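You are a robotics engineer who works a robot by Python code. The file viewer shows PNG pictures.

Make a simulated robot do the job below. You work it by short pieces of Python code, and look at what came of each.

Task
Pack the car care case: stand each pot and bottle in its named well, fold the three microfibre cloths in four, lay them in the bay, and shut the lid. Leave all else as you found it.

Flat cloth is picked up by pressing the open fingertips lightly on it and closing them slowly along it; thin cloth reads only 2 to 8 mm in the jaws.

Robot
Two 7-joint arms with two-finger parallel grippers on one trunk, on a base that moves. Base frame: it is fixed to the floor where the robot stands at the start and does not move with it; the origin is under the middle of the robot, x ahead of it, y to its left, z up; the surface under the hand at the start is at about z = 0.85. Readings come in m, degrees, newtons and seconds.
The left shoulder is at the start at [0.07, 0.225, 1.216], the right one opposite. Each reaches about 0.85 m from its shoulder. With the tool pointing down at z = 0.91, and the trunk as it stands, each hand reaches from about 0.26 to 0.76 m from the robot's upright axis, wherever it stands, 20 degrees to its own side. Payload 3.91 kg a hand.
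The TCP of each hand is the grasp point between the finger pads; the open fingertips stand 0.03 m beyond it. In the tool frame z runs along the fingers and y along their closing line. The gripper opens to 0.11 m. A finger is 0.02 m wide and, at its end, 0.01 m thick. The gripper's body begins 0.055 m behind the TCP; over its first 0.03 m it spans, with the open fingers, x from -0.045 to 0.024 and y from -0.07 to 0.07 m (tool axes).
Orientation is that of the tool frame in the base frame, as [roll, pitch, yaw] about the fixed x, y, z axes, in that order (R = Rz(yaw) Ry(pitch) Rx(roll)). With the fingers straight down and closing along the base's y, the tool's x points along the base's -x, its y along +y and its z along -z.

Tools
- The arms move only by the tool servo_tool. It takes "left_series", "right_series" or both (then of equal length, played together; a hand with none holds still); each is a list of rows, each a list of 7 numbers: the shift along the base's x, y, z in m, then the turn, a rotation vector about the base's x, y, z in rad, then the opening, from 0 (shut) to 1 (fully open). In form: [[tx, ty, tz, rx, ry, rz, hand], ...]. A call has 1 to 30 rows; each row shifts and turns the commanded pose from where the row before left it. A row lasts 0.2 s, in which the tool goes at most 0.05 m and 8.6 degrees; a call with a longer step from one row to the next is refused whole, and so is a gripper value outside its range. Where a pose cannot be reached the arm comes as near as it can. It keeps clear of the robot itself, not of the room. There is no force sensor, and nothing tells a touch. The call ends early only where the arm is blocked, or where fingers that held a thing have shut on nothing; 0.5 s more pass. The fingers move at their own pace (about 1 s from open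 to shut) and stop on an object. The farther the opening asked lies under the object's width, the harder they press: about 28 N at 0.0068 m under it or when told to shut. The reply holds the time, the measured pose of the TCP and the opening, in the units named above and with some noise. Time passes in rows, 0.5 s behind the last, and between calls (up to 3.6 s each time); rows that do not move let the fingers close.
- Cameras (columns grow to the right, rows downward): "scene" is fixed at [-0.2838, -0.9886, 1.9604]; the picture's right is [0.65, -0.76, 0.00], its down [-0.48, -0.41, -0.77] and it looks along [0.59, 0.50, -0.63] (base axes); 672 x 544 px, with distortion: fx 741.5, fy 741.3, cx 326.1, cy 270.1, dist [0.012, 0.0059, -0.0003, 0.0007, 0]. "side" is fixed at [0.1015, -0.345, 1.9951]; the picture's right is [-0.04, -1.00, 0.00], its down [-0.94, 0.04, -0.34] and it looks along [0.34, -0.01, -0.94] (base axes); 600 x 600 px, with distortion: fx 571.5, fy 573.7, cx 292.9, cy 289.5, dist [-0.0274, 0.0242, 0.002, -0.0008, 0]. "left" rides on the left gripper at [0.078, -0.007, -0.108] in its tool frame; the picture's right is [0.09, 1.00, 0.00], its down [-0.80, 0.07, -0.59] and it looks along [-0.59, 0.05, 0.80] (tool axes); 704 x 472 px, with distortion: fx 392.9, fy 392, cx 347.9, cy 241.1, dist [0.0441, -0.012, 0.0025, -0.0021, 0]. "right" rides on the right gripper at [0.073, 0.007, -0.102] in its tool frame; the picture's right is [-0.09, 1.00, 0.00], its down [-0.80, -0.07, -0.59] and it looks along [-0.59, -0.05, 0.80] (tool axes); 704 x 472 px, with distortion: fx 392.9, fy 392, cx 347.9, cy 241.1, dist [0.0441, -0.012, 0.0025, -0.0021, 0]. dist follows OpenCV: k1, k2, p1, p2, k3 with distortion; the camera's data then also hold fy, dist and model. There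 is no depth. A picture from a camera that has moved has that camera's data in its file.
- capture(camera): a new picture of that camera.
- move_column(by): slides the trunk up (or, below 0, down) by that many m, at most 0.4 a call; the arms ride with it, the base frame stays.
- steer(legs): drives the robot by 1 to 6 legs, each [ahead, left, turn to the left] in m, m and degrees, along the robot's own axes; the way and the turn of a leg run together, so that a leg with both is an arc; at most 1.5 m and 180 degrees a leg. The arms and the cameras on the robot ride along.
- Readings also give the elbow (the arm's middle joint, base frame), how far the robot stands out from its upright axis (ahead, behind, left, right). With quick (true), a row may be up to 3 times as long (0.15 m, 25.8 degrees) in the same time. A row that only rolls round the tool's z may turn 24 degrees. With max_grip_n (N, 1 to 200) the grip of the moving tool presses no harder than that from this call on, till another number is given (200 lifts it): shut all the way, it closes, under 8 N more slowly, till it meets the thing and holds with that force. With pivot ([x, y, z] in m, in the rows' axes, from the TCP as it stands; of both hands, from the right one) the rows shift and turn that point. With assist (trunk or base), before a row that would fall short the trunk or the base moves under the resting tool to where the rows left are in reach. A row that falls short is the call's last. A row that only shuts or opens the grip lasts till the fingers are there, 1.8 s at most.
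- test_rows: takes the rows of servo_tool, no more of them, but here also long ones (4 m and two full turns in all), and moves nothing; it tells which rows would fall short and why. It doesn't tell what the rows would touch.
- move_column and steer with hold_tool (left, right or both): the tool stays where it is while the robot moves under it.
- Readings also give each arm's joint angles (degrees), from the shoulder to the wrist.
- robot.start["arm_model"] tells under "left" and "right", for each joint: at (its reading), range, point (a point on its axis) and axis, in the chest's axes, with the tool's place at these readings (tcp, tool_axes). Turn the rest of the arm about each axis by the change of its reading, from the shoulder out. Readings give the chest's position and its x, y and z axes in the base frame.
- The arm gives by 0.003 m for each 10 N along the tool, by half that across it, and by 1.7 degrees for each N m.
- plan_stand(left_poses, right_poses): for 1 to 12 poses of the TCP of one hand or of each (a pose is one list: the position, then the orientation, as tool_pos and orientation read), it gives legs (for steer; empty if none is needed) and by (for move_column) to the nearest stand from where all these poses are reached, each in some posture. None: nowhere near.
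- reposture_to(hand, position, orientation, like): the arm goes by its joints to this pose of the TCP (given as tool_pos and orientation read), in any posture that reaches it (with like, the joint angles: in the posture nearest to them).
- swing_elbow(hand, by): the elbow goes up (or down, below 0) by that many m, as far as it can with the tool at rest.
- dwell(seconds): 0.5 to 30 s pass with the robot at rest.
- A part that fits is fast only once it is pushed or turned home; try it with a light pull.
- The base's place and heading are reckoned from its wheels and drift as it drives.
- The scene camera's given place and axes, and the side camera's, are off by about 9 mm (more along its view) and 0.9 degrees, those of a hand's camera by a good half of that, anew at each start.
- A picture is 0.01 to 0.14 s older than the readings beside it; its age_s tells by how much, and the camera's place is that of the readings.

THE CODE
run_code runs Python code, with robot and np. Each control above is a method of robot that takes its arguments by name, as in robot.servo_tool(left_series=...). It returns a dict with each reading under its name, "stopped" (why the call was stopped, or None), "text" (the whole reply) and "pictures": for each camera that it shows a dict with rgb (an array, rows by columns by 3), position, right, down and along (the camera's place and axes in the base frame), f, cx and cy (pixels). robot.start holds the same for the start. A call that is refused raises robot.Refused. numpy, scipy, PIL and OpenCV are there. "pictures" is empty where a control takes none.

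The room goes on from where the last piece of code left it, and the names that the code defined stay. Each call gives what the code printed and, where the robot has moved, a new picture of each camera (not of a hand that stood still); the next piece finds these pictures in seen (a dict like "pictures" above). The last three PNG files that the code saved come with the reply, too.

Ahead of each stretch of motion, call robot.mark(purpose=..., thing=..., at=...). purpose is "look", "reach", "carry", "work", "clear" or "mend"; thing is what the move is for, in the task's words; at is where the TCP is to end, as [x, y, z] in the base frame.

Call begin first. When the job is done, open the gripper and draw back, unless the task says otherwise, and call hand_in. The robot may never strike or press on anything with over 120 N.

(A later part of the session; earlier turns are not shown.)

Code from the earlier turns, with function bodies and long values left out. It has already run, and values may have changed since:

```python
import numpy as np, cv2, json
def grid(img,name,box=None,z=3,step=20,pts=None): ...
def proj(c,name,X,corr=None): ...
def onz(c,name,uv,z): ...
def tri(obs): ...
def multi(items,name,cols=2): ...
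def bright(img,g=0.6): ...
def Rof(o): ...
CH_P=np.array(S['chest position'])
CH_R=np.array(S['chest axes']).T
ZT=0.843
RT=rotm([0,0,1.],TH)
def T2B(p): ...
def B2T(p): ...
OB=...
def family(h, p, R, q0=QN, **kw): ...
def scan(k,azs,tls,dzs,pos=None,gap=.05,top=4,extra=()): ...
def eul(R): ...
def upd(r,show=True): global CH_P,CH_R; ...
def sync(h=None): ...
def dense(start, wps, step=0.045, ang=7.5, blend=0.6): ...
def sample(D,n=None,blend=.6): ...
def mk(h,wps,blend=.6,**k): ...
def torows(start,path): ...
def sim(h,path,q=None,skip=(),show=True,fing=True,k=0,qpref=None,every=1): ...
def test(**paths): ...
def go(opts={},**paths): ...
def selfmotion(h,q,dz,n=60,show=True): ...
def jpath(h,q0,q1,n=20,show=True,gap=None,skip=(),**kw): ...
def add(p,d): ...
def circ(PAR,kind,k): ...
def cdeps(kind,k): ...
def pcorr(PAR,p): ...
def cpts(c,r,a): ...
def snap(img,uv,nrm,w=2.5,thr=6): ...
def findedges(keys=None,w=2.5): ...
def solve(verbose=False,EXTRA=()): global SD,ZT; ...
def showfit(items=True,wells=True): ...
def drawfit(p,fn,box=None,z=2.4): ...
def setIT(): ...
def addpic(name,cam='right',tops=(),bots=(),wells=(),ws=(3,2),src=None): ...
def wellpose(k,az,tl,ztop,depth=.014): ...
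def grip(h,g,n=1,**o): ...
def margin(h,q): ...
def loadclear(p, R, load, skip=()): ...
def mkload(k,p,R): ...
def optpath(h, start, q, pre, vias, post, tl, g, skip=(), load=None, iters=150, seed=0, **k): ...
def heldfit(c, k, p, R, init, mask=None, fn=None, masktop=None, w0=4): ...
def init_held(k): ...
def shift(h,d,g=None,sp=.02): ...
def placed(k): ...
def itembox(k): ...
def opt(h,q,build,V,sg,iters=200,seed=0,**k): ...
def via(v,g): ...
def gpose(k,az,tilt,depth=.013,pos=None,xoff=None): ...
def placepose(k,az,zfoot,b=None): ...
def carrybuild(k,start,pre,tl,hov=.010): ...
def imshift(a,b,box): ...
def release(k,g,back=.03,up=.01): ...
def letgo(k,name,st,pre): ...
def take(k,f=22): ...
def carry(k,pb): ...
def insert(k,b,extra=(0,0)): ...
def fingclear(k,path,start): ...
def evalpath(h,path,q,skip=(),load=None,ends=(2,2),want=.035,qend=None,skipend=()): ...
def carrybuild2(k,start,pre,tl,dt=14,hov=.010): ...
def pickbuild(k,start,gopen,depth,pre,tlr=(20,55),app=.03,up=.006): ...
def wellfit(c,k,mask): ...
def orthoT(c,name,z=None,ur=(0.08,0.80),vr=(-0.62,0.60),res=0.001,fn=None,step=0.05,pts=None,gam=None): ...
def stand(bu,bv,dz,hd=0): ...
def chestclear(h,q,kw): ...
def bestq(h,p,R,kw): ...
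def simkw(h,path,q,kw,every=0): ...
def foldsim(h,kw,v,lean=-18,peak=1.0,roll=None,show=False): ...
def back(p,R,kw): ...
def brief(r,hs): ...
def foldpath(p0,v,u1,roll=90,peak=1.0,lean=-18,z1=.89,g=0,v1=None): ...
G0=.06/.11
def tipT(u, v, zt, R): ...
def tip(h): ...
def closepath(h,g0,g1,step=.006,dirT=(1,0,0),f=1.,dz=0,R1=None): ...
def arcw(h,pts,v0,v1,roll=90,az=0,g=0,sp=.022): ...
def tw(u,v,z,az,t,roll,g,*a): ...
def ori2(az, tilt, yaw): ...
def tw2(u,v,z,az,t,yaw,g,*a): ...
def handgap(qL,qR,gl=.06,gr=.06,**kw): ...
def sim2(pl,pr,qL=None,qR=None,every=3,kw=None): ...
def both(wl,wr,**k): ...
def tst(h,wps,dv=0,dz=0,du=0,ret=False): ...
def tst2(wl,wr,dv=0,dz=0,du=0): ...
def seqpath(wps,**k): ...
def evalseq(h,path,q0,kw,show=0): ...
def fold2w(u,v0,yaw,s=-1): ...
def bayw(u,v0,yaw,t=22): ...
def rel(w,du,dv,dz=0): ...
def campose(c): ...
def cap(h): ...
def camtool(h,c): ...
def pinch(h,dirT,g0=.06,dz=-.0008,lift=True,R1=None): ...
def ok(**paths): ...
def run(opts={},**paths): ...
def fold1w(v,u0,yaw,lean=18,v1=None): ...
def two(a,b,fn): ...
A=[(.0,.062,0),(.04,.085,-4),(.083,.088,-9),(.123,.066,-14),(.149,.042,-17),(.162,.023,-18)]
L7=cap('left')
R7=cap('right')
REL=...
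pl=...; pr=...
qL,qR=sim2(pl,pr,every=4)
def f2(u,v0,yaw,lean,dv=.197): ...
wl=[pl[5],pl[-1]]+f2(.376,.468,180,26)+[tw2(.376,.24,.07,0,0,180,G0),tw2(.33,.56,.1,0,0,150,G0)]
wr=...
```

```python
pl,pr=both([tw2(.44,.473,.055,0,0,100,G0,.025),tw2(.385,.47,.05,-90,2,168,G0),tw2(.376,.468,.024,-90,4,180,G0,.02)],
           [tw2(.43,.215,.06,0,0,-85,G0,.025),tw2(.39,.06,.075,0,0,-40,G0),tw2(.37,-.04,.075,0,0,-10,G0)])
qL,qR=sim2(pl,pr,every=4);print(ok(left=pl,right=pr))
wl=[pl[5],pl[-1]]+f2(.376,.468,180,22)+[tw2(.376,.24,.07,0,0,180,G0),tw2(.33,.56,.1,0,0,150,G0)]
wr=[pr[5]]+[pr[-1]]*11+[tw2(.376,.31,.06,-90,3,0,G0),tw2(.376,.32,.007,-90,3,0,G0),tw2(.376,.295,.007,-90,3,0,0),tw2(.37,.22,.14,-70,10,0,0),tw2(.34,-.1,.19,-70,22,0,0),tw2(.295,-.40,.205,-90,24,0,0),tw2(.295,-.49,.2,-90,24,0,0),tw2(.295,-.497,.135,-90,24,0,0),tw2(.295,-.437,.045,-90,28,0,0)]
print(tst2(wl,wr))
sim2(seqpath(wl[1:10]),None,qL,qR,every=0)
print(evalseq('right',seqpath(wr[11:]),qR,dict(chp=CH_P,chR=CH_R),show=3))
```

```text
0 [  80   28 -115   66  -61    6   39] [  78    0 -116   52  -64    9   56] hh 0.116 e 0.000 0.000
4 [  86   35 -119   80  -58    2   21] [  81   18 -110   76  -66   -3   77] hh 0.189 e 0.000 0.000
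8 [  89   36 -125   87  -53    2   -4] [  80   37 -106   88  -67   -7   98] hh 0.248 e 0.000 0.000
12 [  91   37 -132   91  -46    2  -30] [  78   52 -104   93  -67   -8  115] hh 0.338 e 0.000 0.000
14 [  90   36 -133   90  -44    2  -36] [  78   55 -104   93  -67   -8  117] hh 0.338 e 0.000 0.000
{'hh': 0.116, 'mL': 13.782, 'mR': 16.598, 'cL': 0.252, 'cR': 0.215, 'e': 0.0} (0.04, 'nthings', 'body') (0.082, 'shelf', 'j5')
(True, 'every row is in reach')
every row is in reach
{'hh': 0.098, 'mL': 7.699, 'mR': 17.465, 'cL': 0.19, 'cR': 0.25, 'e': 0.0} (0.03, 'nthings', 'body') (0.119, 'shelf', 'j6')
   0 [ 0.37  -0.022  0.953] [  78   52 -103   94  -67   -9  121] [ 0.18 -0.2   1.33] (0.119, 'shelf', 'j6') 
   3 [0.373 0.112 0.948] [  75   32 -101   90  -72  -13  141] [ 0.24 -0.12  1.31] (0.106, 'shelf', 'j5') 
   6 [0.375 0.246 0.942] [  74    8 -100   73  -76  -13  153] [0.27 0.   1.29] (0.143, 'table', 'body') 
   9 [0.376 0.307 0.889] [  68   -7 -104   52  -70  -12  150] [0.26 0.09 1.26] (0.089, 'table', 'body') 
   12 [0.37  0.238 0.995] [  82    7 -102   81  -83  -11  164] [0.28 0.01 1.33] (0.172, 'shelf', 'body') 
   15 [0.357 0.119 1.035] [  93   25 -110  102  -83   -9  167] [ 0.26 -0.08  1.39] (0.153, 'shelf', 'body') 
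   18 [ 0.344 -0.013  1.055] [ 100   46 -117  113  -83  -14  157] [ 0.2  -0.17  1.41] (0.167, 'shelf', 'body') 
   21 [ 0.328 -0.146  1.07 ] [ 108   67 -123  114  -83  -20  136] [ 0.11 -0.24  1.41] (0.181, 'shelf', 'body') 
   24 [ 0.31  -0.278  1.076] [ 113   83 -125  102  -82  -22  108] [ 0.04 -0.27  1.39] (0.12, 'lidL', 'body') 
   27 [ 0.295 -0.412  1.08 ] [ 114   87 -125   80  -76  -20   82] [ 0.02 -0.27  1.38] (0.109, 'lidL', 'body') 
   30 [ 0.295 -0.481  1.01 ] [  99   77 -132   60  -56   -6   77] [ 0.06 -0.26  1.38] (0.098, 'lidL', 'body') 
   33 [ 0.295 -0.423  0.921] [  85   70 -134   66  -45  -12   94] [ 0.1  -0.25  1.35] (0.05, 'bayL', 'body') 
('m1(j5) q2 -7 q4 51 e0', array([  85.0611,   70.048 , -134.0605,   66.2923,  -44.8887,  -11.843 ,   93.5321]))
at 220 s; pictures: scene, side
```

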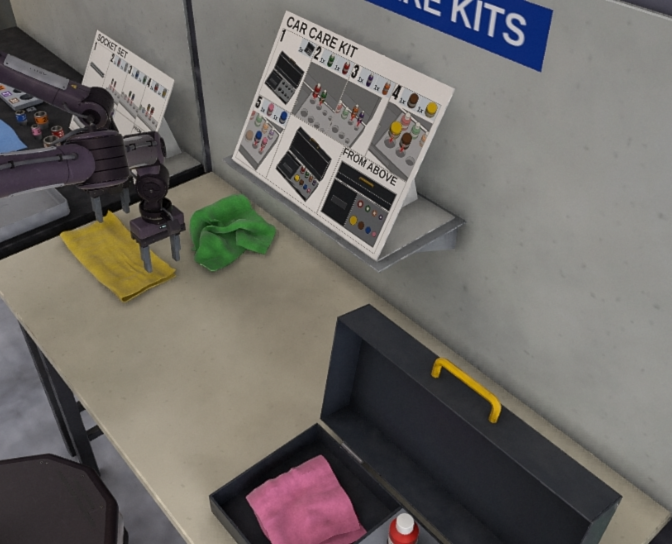

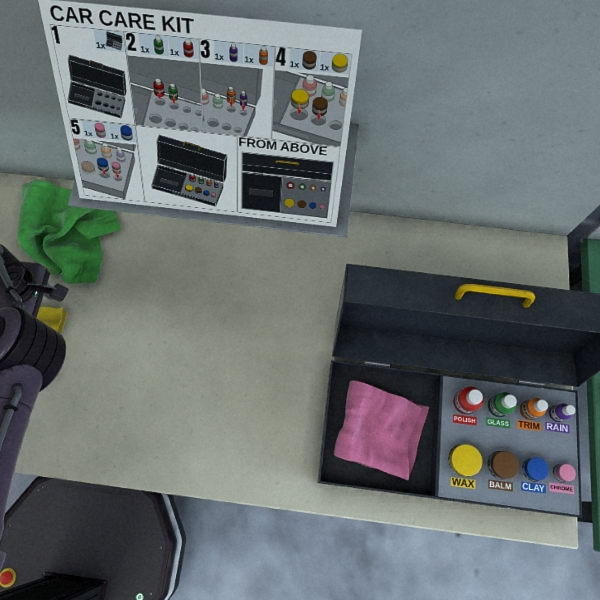

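```python
robot.mark(purpose='reach',thing='yellow microfibre cloth',at=T2B([.376,.468,.881]).round(3).tolist())
r=run(left=pl,right=pr)
L8=cap('left');Cc=cap('scene')
two(orthoT(L8,'left',ur=(0.27,0.49),vr=(0.34,0.56),res=0.0003,step=.01,gam=.8,z=ZT+.007),orthoT(Cc,'scene',ur=(0.25,0.50),vr=(0.15,0.55),res=0.0005,step=.05,gam=.8,z=ZT+.007),'a.png')
```

```text
left T [0.3768 0.4701 0.9031] err mm [ 0.8  0.  -0.1] deg 0.3 gap 0.0605 q [  84   41 -123   89  -50   -2  -41] elb [0.22 0.66 1.34]
right T [ 0.3698 -0.0403  0.9546] err mm [-0.2 -0.3  0.3] deg 0.2 gap 0.0605 q [  78   55 -104   94  -67   -8  118] elb [ 0.16 -0.21  1.34]
t 224.3 chest [-0.0401, 0.2613, 1.3781] stopped None
left tip [0.3767 0.468  0.0239]
right tip [ 0.3698 -0.0403  0.0753]
at 224 s; pictures: scene, right, left, side, a.png
```

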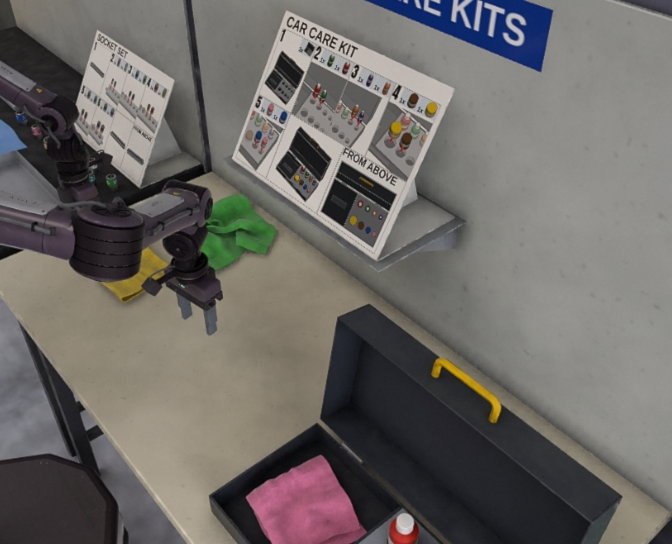

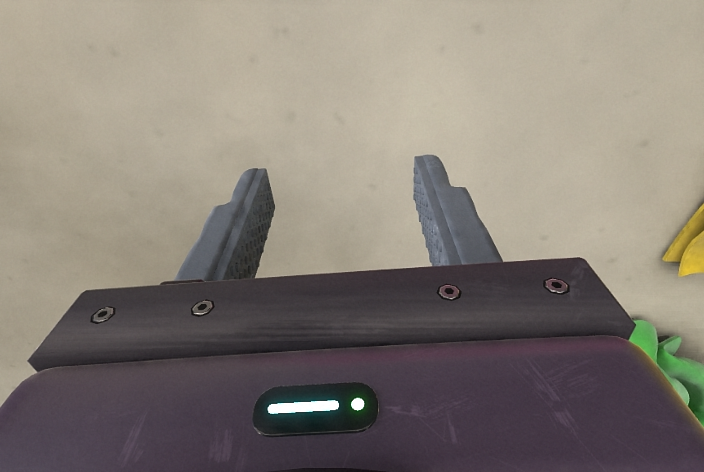

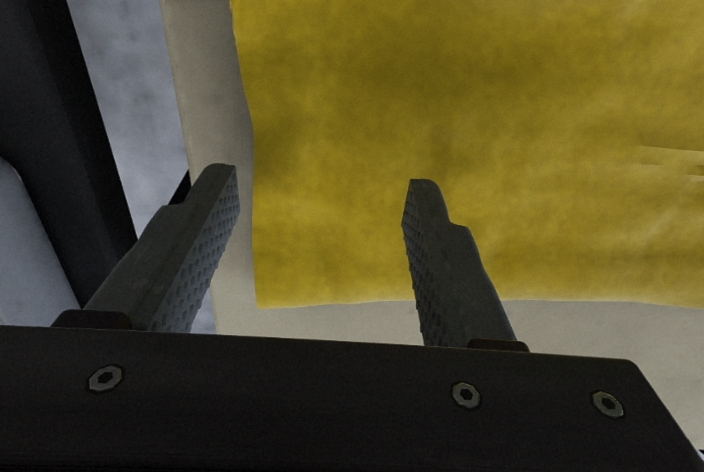

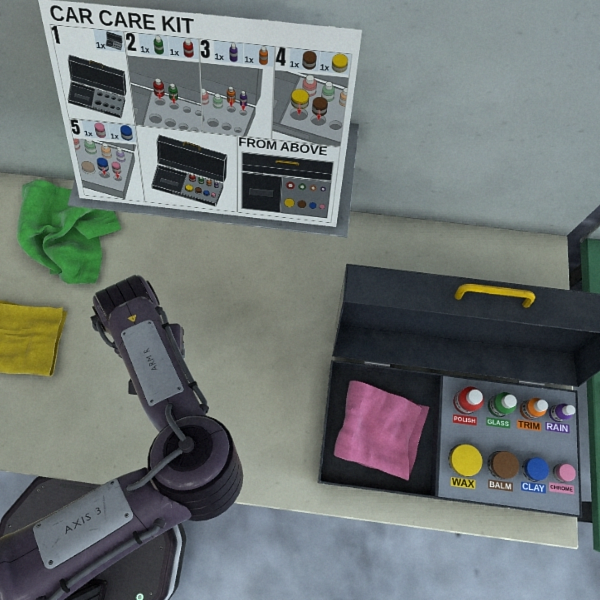

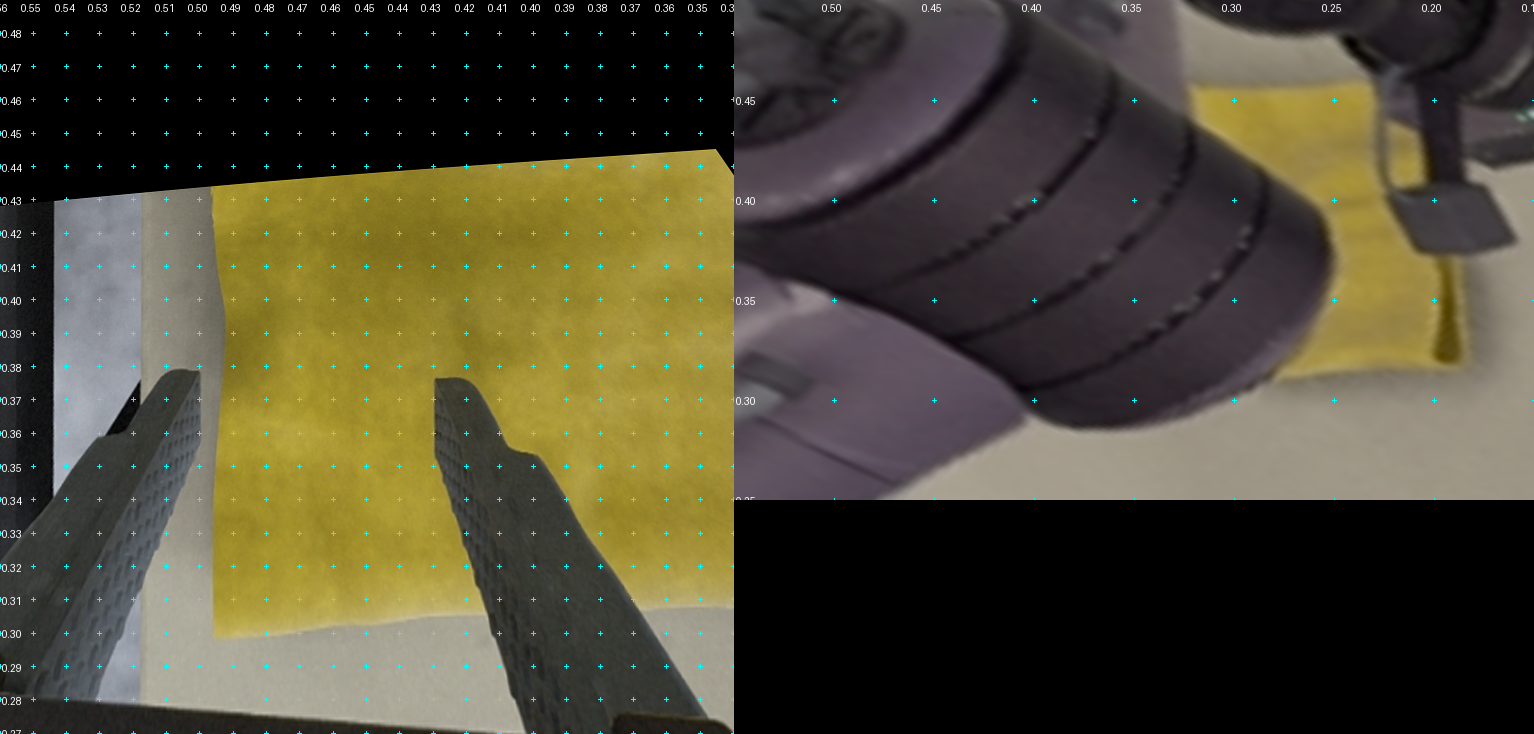

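```python
r=run(left=mk('left',[tw2(.377,.467,.012,-90,4,180,G0,.02),tw2(.377,.467,.0014,-90,4,180,G0,.008)],blend=.4))
robot.mark(purpose='work',thing='yellow microfibre cloth',at=T2B([.377,.26,.905]).round(3).tolist())
r=run(left=pinch('left',(0,-1,0),dz=-.0005))
```

```text
left T [0.3781 0.469  0.8826] err mm [ 1.1 -0.1  2. ] deg 0.2 gap 0.0601 q [  81   39 -123   86  -48   -2  -42] elb [0.22 0.65 1.33]
t 225.3 chest [-0.0407, 0.2611, 1.3783] stopped None
left tip [0.378  0.4669 0.0034]
left T [0.3774 0.436  0.9112] err mm [ 0.4 -0.1  0.1] deg 0.1 gap 0.0096 q [  83   37 -120   90  -52   -3  -37] elb [0.23 0.64 1.34]
t 228.4 chest [-0.0405, 0.261, 1.3781] stopped None
left tip [0.3774 0.4339 0.032 ]
at 228 s; pictures: scene, left, side
```

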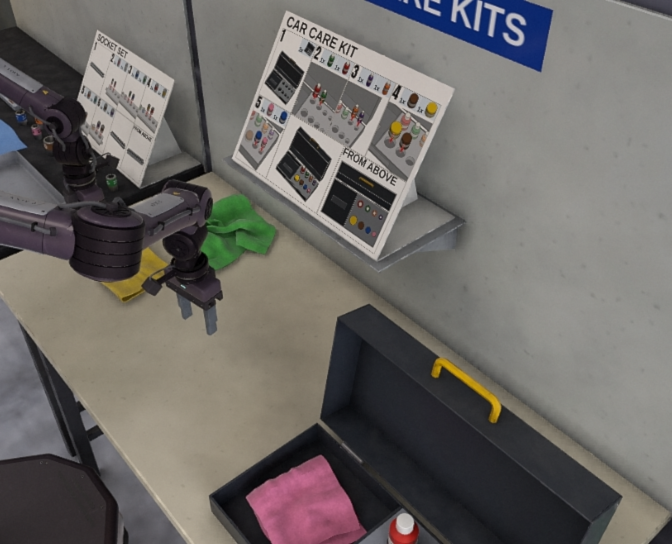

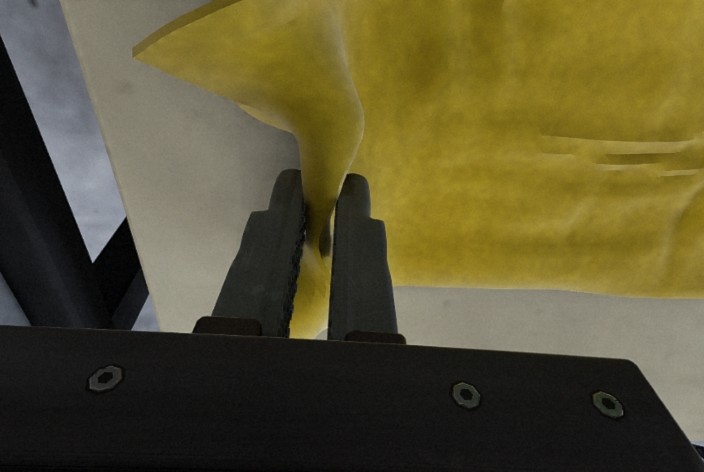

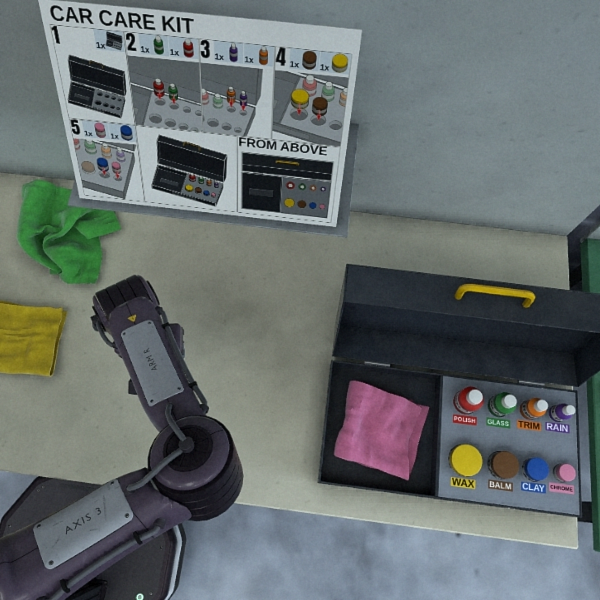

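```python
w=[tw2(.377,.408,.060,90,-1,180,0,.022),tw2(.377,.372,.083,90,4,180,0,.022),tw2(.377,.335,.085,90,11,180,0,.022),tw2(.377,.302,.068,90,17,180,0,.022),tw2(.377,.281,.048,90,22,180,0,.022),tw2(.377,.271,.030,90,23,180,0,.022)]
pa=mk('left',w);sim2(pa,None,every=0)
r=run(left=pa)
L9=cap('left');orthoT(L9,'left',ur=(0.27,0.49),vr=(0.16,0.40),res=0.0003,step=.01,gam=.8,z=ZT+.007,fn='a.png')
```

```text
{'hh': 0.084, 'mL': 4.211, 'mR': 17.4, 'cL': 0.183, 'cR': 0.248, 'e': 0.0} (0.068, 'nthings', 'body') (0.121, 'shelf', 'j6')
left T [0.3778 0.2592 0.9072] err mm [ 0.8 -0.1  0.3] deg 0.2 gap 0.0068 q [  78  -17 -128   50  -77    5  -18] elb [0.26 0.37 1.31]
t 232.0 chest [-0.0405, 0.259, 1.3769] stopped None
left tip [0.3778 0.2708 0.0303]
at 232 s; pictures: scene, left, side, a.png
```

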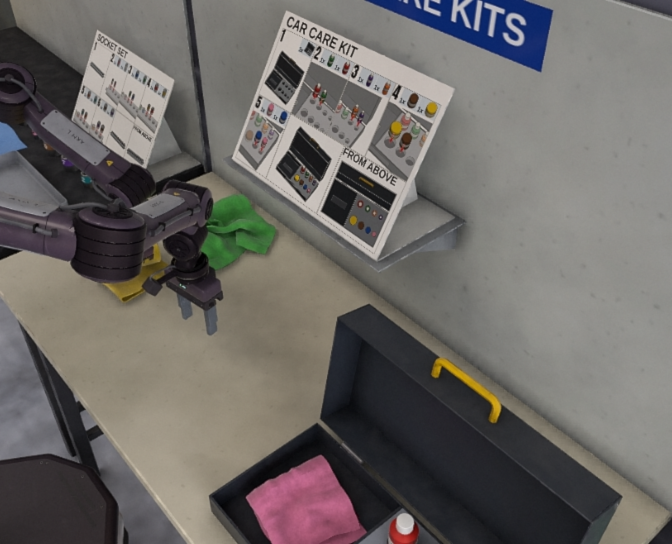

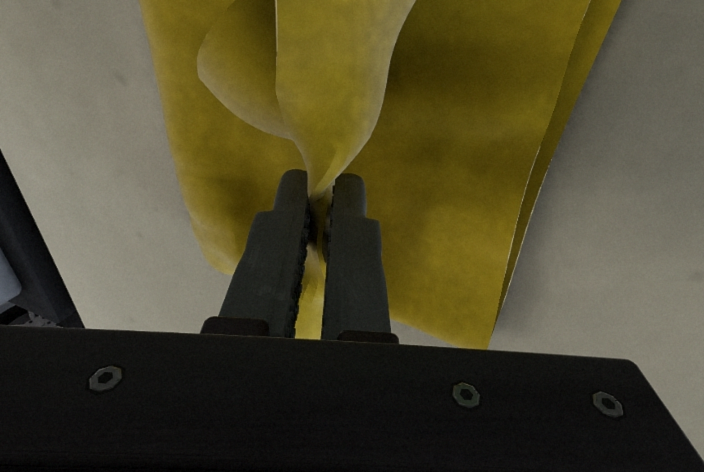

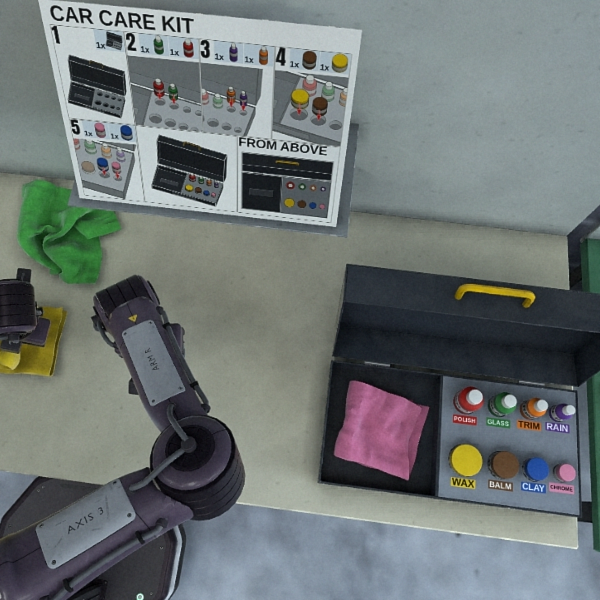

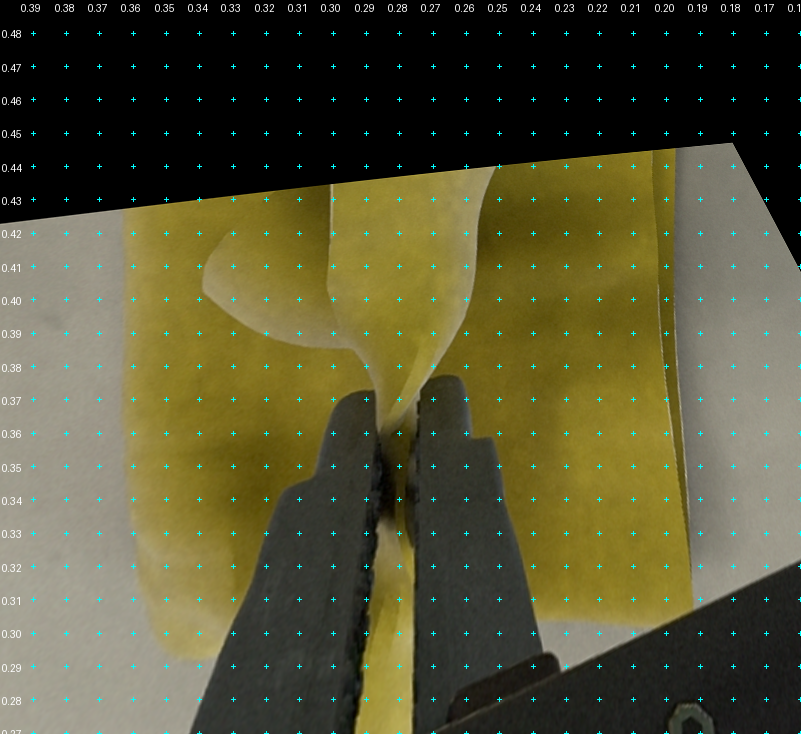

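```python
pa=[list(tw2(.377,.266+a,z,90,t,180,g)) for a,z,t,g in [(0,.029,22,0),(-.001,.029,21,.2),(-.007,.028,19,.36),(-.016,.027,15,.5),(-.027,.026,11,.55),(-.039,.025,7,.55)]]
robot.mark(purpose='clear',thing='yellow microfibre cloth',at=pa[-1][0].round(3).tolist())
r=run(left=pa)
```

```text
left T [0.3772 0.2229 0.9042] err mm [ 0.2 -0.4  0.2] deg 0.2 gap 0.0601 q [  80   -8 -121   61  -66    2  -17] elb [0.27 0.42 1.31]
t 233.6 chest [-0.0403, 0.2595, 1.3769] stopped None
left tip [0.3772 0.2267 0.0252]
at 234 s; pictures: scene, left, side
```

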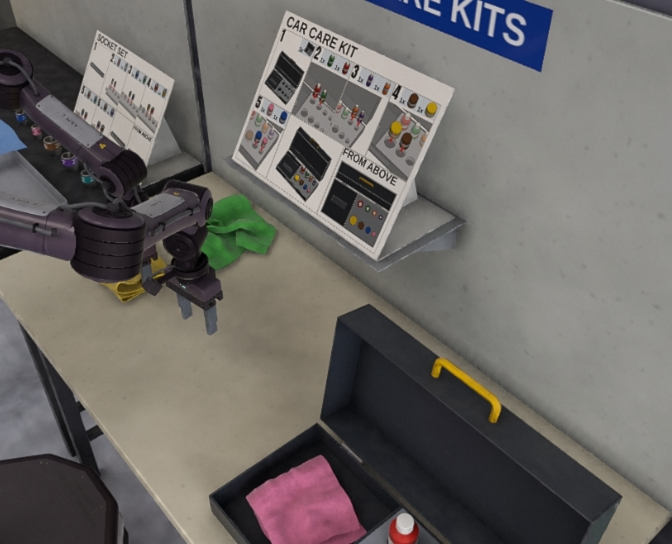

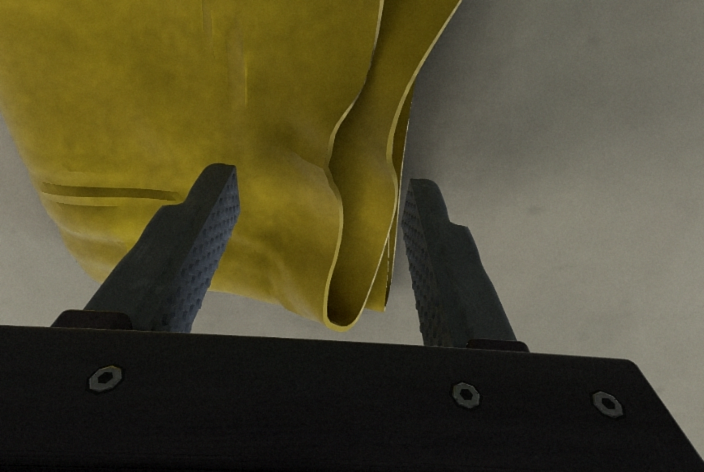

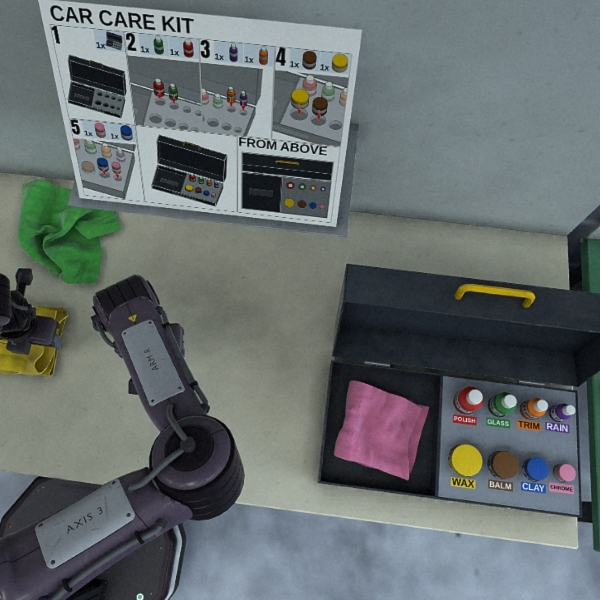

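```python
pl,pr=both([tw2(.377,.222,.06,90,3,180,G0,.025),tw2(.37,.40,.10,0,0,170,G0),tw2(.35,.58,.11,0,0,160,G0)],
           [tw2(.37,-.04,.075,0,0,-10,G0,.04,2.5),tw2(.376,.22,.075,0,0,0,G0,.04),tw2(.378,.322,.06,-90,3,0,.056/.11,.03)])
qL,qR=sim2(pl,pr,every=3)
robot.mark(purpose='reach',thing='yellow microfibre cloth',at=T2B([.378,.322,.886]).round(3).tolist())
r=run(left=pl,right=pr)
R10=cap('right');orthoT(R10,'right',ur=(0.27,0.49),vr=(0.16,0.40),res=0.0003,step=.01,gam=.9,z=ZT+.014,fn='a.png')
```

```text
0 [  80   -8 -121   61  -66    3  -17] [  78   54 -104   93  -67   -8  118] hh 0.105 e 0.000 0.000
3 [  85    3 -117   75  -65    1  -14] [  78   52 -104   94  -67   -9  121] hh 0.119 e 0.000 0.000
6 [  89   23 -117   92  -63   -2  -14] [  76   36 -101   92  -71  -12  139] hh 0.113 e 0.000 0.000
9 [  94   42 -120  101  -62   -3  -19] [ 75  17 -99  81 -74 -12 153] hh 0.100 e 0.000 0.000
12 [  97   58 -124  102  -62   -2  -28] [  74   -3 -101   62  -76  -11  155] hh 0.107 e 0.000 0.000
14 [  98   61 -125  102  -62   -2  -30] [  73   -9 -101   55  -76  -10  154] hh 0.105 e 0.000 0.000
{'hh': 0.1, 'mL': 15.117, 'mR': 8.053, 'cL': 0.199, 'cR': 0.195, 'e': 0.0} (0.103, 'table', 'body') (0.107, 'shelf', 'j5')
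left T [0.3509 0.5798 0.9893] err mm [ 0.9 -0.2  0. ] deg 0.4 gap 0.0601 q [  97   62 -122  102  -63   -2  -30] elb [0.14 0.73 1.38]
right T [0.3784 0.3233 0.9392] err mm [ 0.4 -0.3 -0. ] deg 0.2 gap 0.0577 q [  73   -8 -101   56  -76  -11  155] elb [0.26 0.09 1.29]
t 237.9 chest [-0.0396, 0.2644, 1.3764] stopped None
left tip [0.3508 0.5796 0.11  ]
right tip [0.3784 0.3217 0.06  ]
at 238 s; pictures: scene, right, left, side, a.png
```

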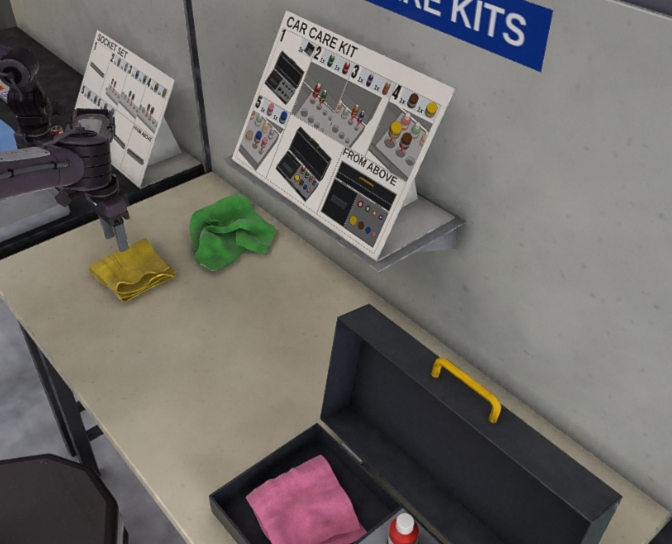

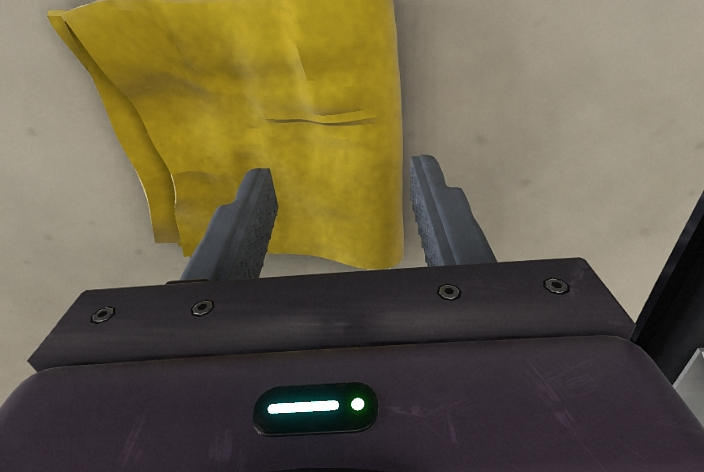

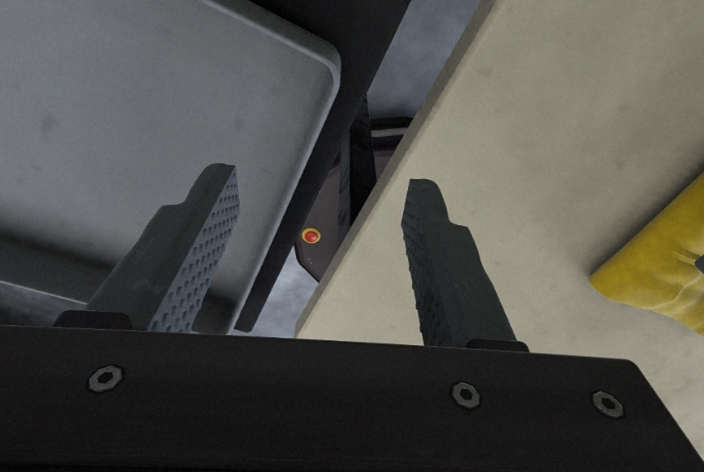

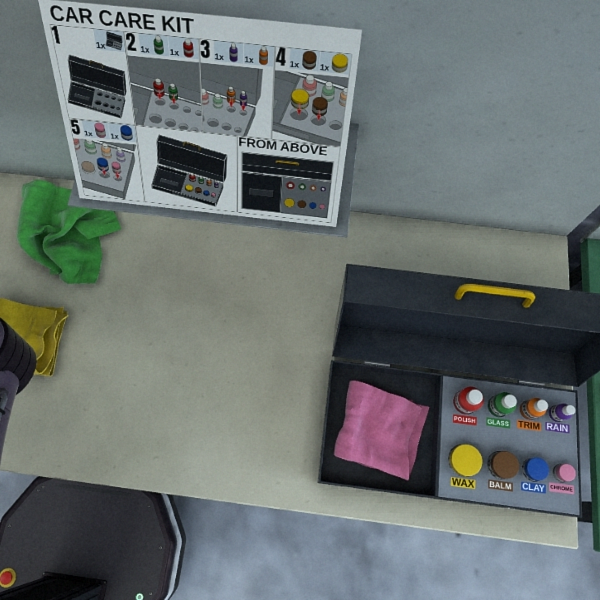

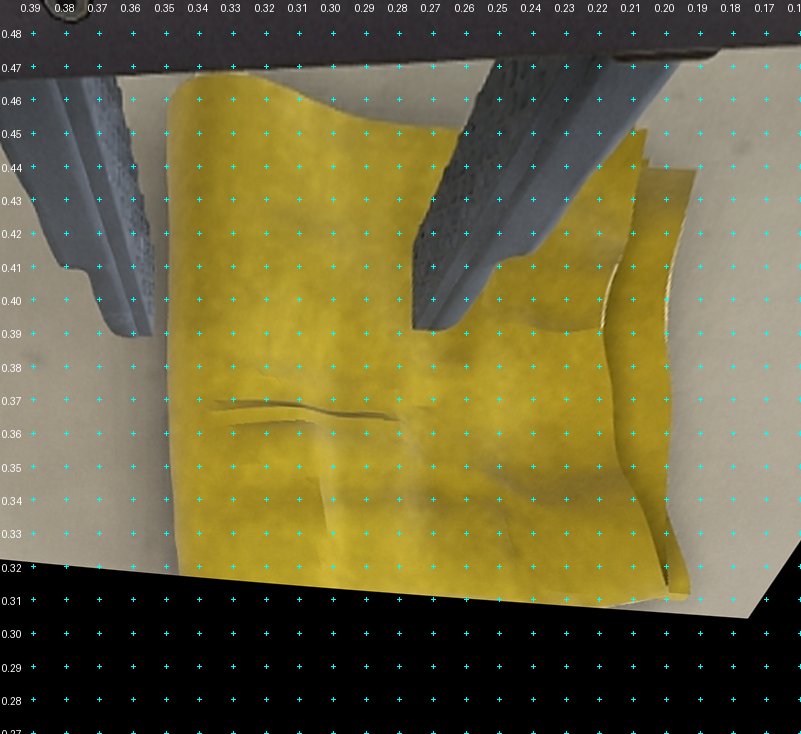

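```python
g0=.057
r=run(right=mk('right',[tw2(.380,.324,.03,-90,3,0,g0/.11,.025),tw2(.380,.324,.0066,-90,3,0,g0/.11,.012)],blend=.4))
r=run(right=pinch('right',(0,-1,0),g0=g0,dz=0,lift=False))
pa=mk('right',[tw2(.379,.285,.06,-90,4,0,0,.03),tw2(.37,.22,.145,-70,10,0,0,.035),tw2(.34,-.10,.19,-70,22,0,0,.045),tw2(.298,-.39,.205,-90,24,0,0,.045),tw2(.296,-.49,.195,-90,24,0,0,.03)])
print(len(pa),ok(right=pa));sim2(None,pa,every=4)
```

```text
right T [0.3801 0.3253 0.8859] err mm [ 0.1 -0.3  0.1] deg 0.3 gap 0.0573 q [  67  -12 -104   45  -70  -11  148] elb [0.25 0.11 1.26]
t 239.2 chest [-0.04, 0.2647, 1.3764] stopped None
right tip [0.3801 0.3236 0.0067]
right T [0.3798 0.3018 0.8881] err mm [-0.2  0.8  1.3] deg 0.4 gap 0.0084 q [  69   -7 -105   53  -70  -10  150] elb [0.25 0.08 1.27]
t 241.2 chest [-0.0403, 0.2646, 1.3769] stopped None
right tip [0.3797 0.3004 0.0089]
25 (True, 'every row is in reach')
0  [  69   -6 -105   53  -70  -10  150] hh 0.137 e 0.000 0.000
4  [  80    6 -100   77  -83  -12  162] hh 0.170 e 0.000 0.000
8  [  94   27 -110  103  -83   -9  166] hh 0.303 e 0.000 0.000
12  [ 104   54 -120  115  -83  -17  150] hh 0.338 e 0.000 0.000
16  [ 111   79 -124  106  -82  -21  117] hh 0.338 e 0.000 0.000
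20  [ 113   86 -125   81  -76  -20   85] hh 0.338 e 0.000 0.000
24  [ 109   82 -127   63  -67  -12   71] hh 0.338 e 0.000 0.000
{'hh': 0.137, 'mL': 20.8, 'mR': 1.0, 'cL': 0.276, 'cR': 0.173, 'e': 0.0} (0.128, 'nthings', 'body') (0.092, 'table', 'body')
at 241 s; pictures: scene, right, side
```

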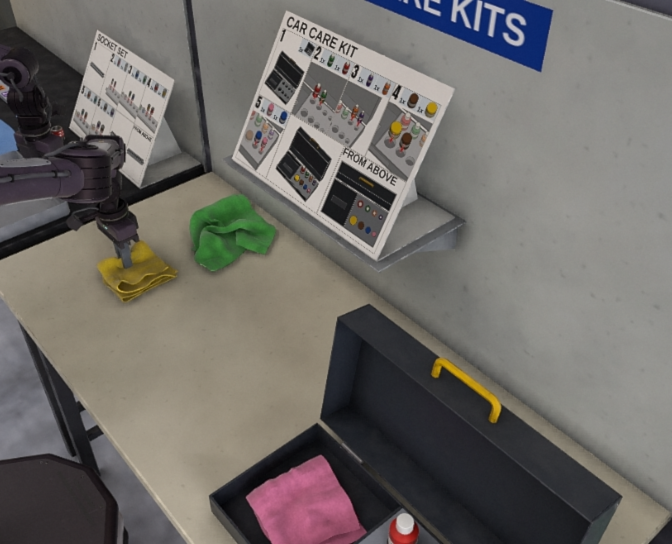

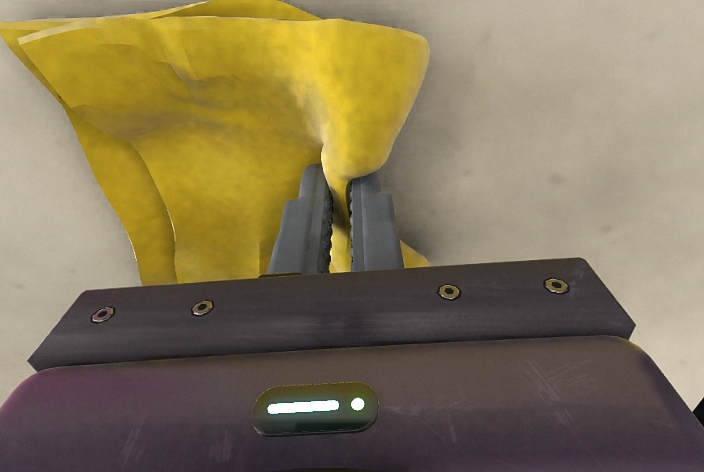

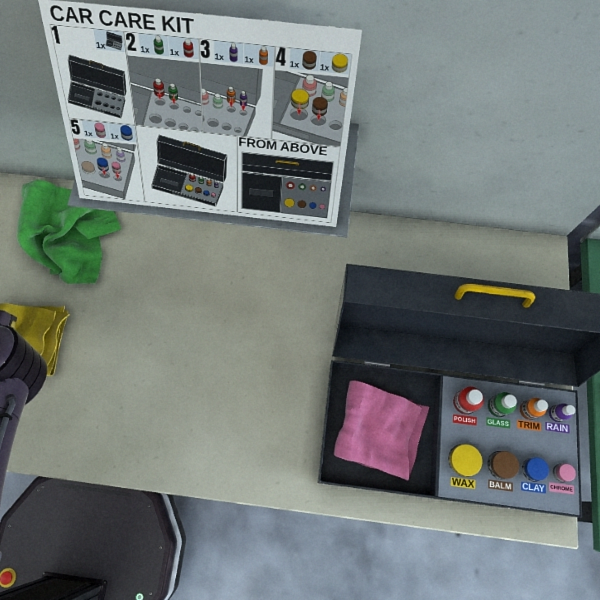

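```python
robot.mark(purpose='carry',thing='yellow microfibre cloth',at=T2B([.295,-.43,.92]).round(3).tolist())
r=run(right=pa)
S5=cap('side');C5=cap('scene')
multi([(bright(C5['rgb'],.7),(190,340,390,544),4,20),(bright(S5['rgb'],.7),(300,320,480,510),4,20)],'a.png')
```

```text
right T [ 0.2955 -0.4778  1.0714] err mm [-0.5  0.  -0.3] deg 0.2 gap 0.0081 q [ 112   83 -128   65  -69  -14   72] elb [ 0.03 -0.27  1.38]
t 247.3 chest [-0.0416, 0.2604, 1.375] stopped None
right tip [ 0.2956 -0.49    0.1947]
at 248 s; pictures: scene, right, side, a.png
```

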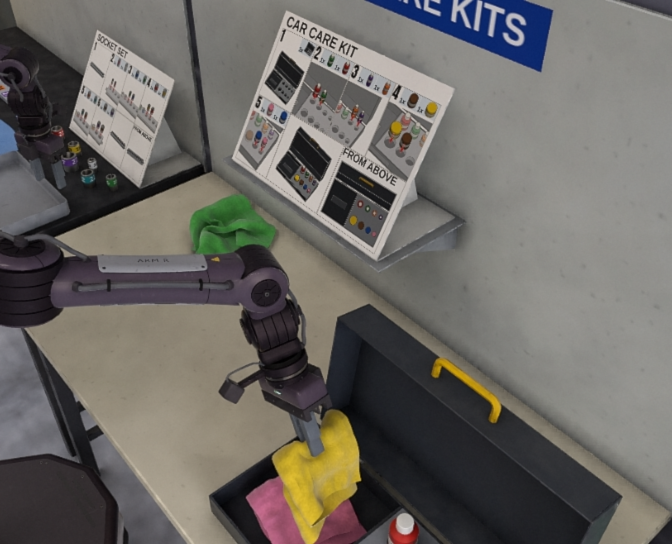

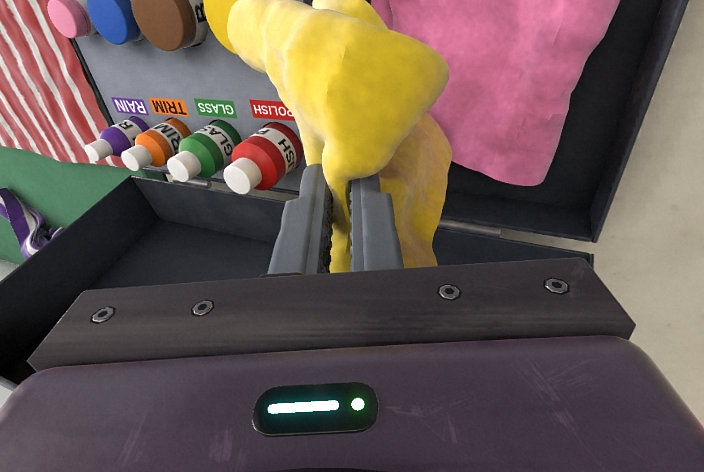

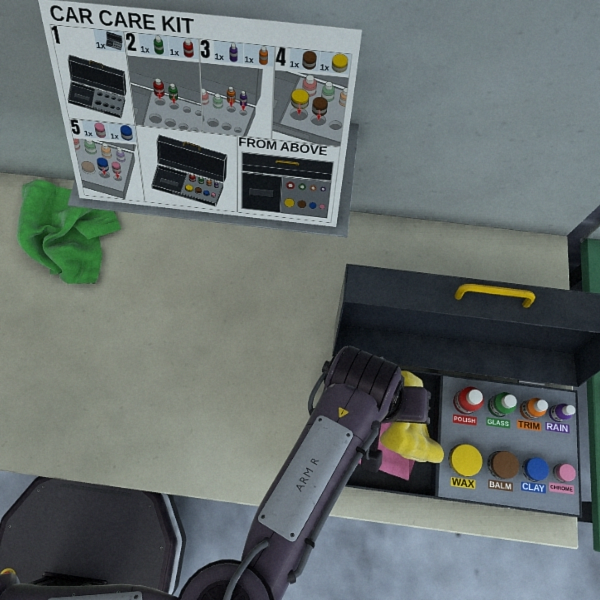

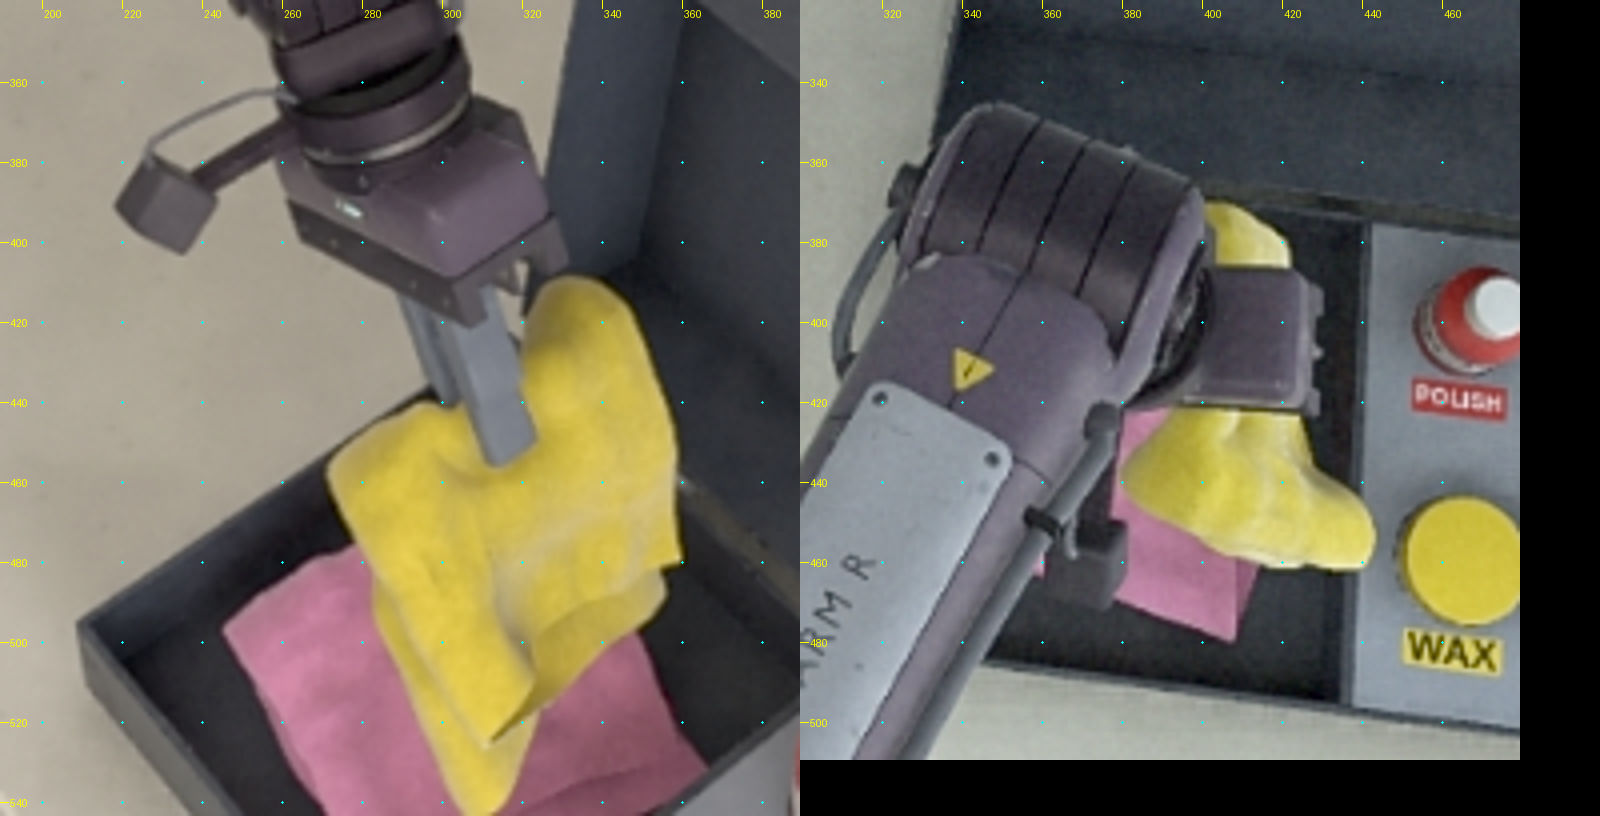

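```python
R5=cap('right')
def trie(obs):
    X=tri(obs);return B2T(X).round(3),[np.round(proj(c,n,X)[0]-uv,1).tolist() for c,n,uv in obs]
print(trie([(C5,'scene',(309,545)),(S5,'side',(441,459))]),trie([(C5,'scene',(311,525)),(S5,'side',(417,461))]),trie([(C5,'scene',(311,525)),(S5,'side',(441,459))]))
grid(bright(R5['rgb'],.9),'a.png',(200,0,480,290),4,20)
for z in (.94,.96,.98): print(z,B2T(onz(C5,'scene',(359,480),z)).round(3),B2T(onz(C5,'scene',(356,489),z)).round(3))
```

```text
(array([ 0.232, -0.572,  0.962]), [[5.1, -2.1], [-1.9, 4.2]]) (array([ 0.241, -0.539,  0.952]), [[-6.3, 2.3], [2.6, -5.0]]) (array([ 0.235, -0.565,  0.999]), [[1.2, -0.5], [-0.5, 1.0]])
0.94 [ 0.363 -0.526  0.94 ] [ 0.348 -0.535  0.94 ]
0.96 [ 0.353 -0.536  0.96 ] [ 0.339 -0.544  0.96 ]
0.98 [ 0.344 -0.545  0.98 ] [ 0.33  -0.554  0.98 ]
at 248 s; pictures: a.png
```

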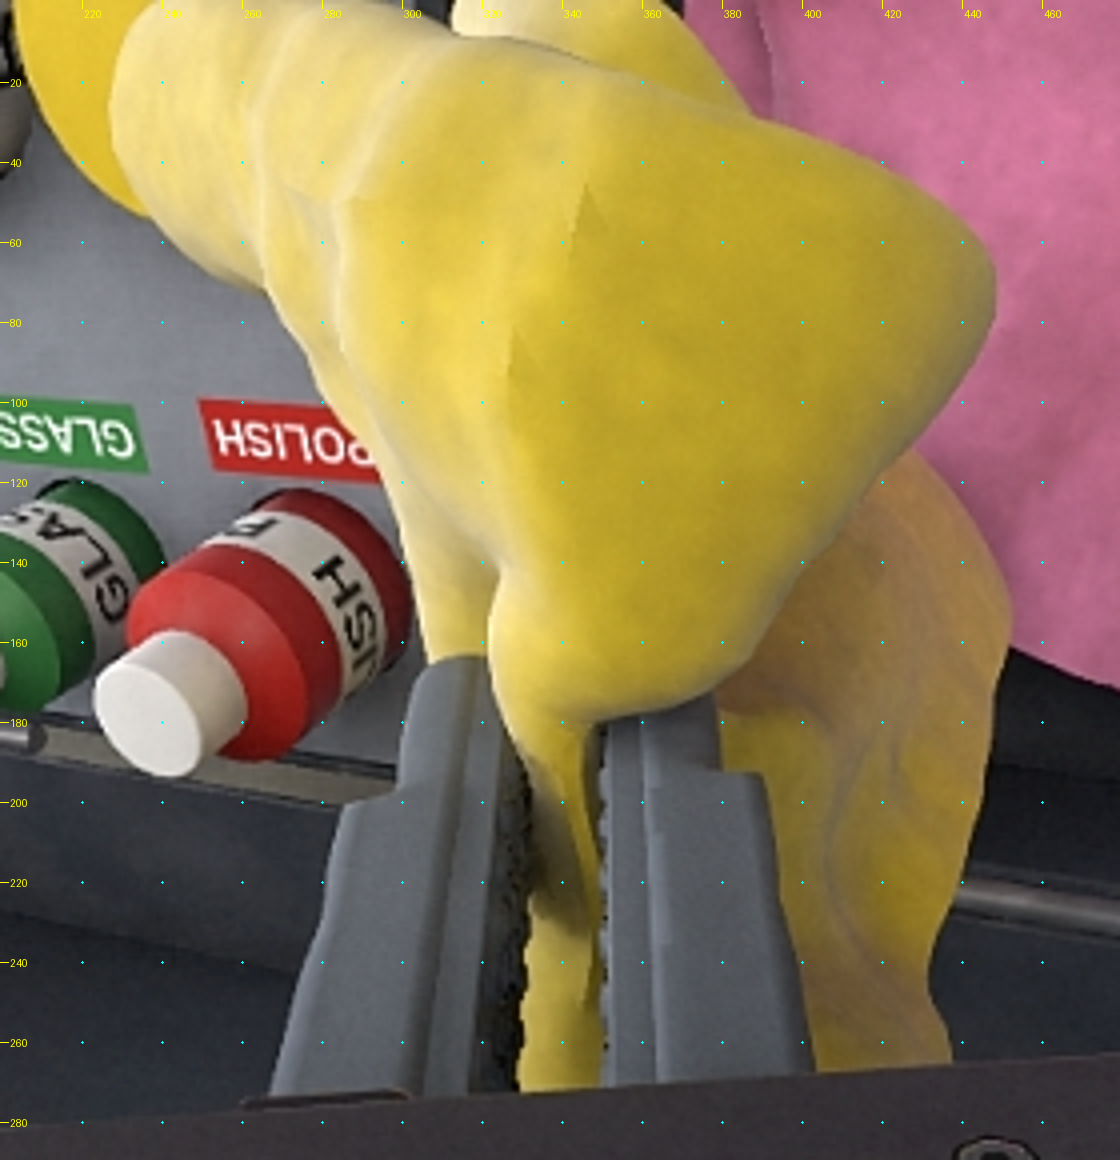

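```python
pa=mk('right',[tw2(.295,-.497,.137,-90,24,0,0,.025),tw2(.295,-.484,.107,-90,25,0,0,.02),tw2(.295,-.462,.075,-90,27,0,0,.02),tw2(.295,-.439,.046,-90,29,0,0,.02)])
print(sim('right',pa,show=False))
r=run(right=pa)
S5=cap('side');C5=cap('scene')
multi([(bright(C5['rgb'],.7),(190,340,390,544),4,20),(bright(S5['rgb'],.7),(300,320,480,510),4,20)],'a.png')
```

```text
((0.038, 'bayL', 'finger'), array([  85.8599,   70.0215, -134.335 ,   67.0113,  -45.6613,  -13.3352,   93.9256]))
right T [ 0.2948 -0.4236  0.9216] err mm [-0.2  0.9  0.1] deg 0.1 gap 0.0081 q [  81   73 -125   68  -48  -17   90] elb [ 0.08 -0.26  1.34]
t 250.5 chest [-0.0413, 0.2607, 1.3728] stopped None
right tip [ 0.2947 -0.4381  0.0461]
at 251 s; pictures: scene, right, side, a.png
```

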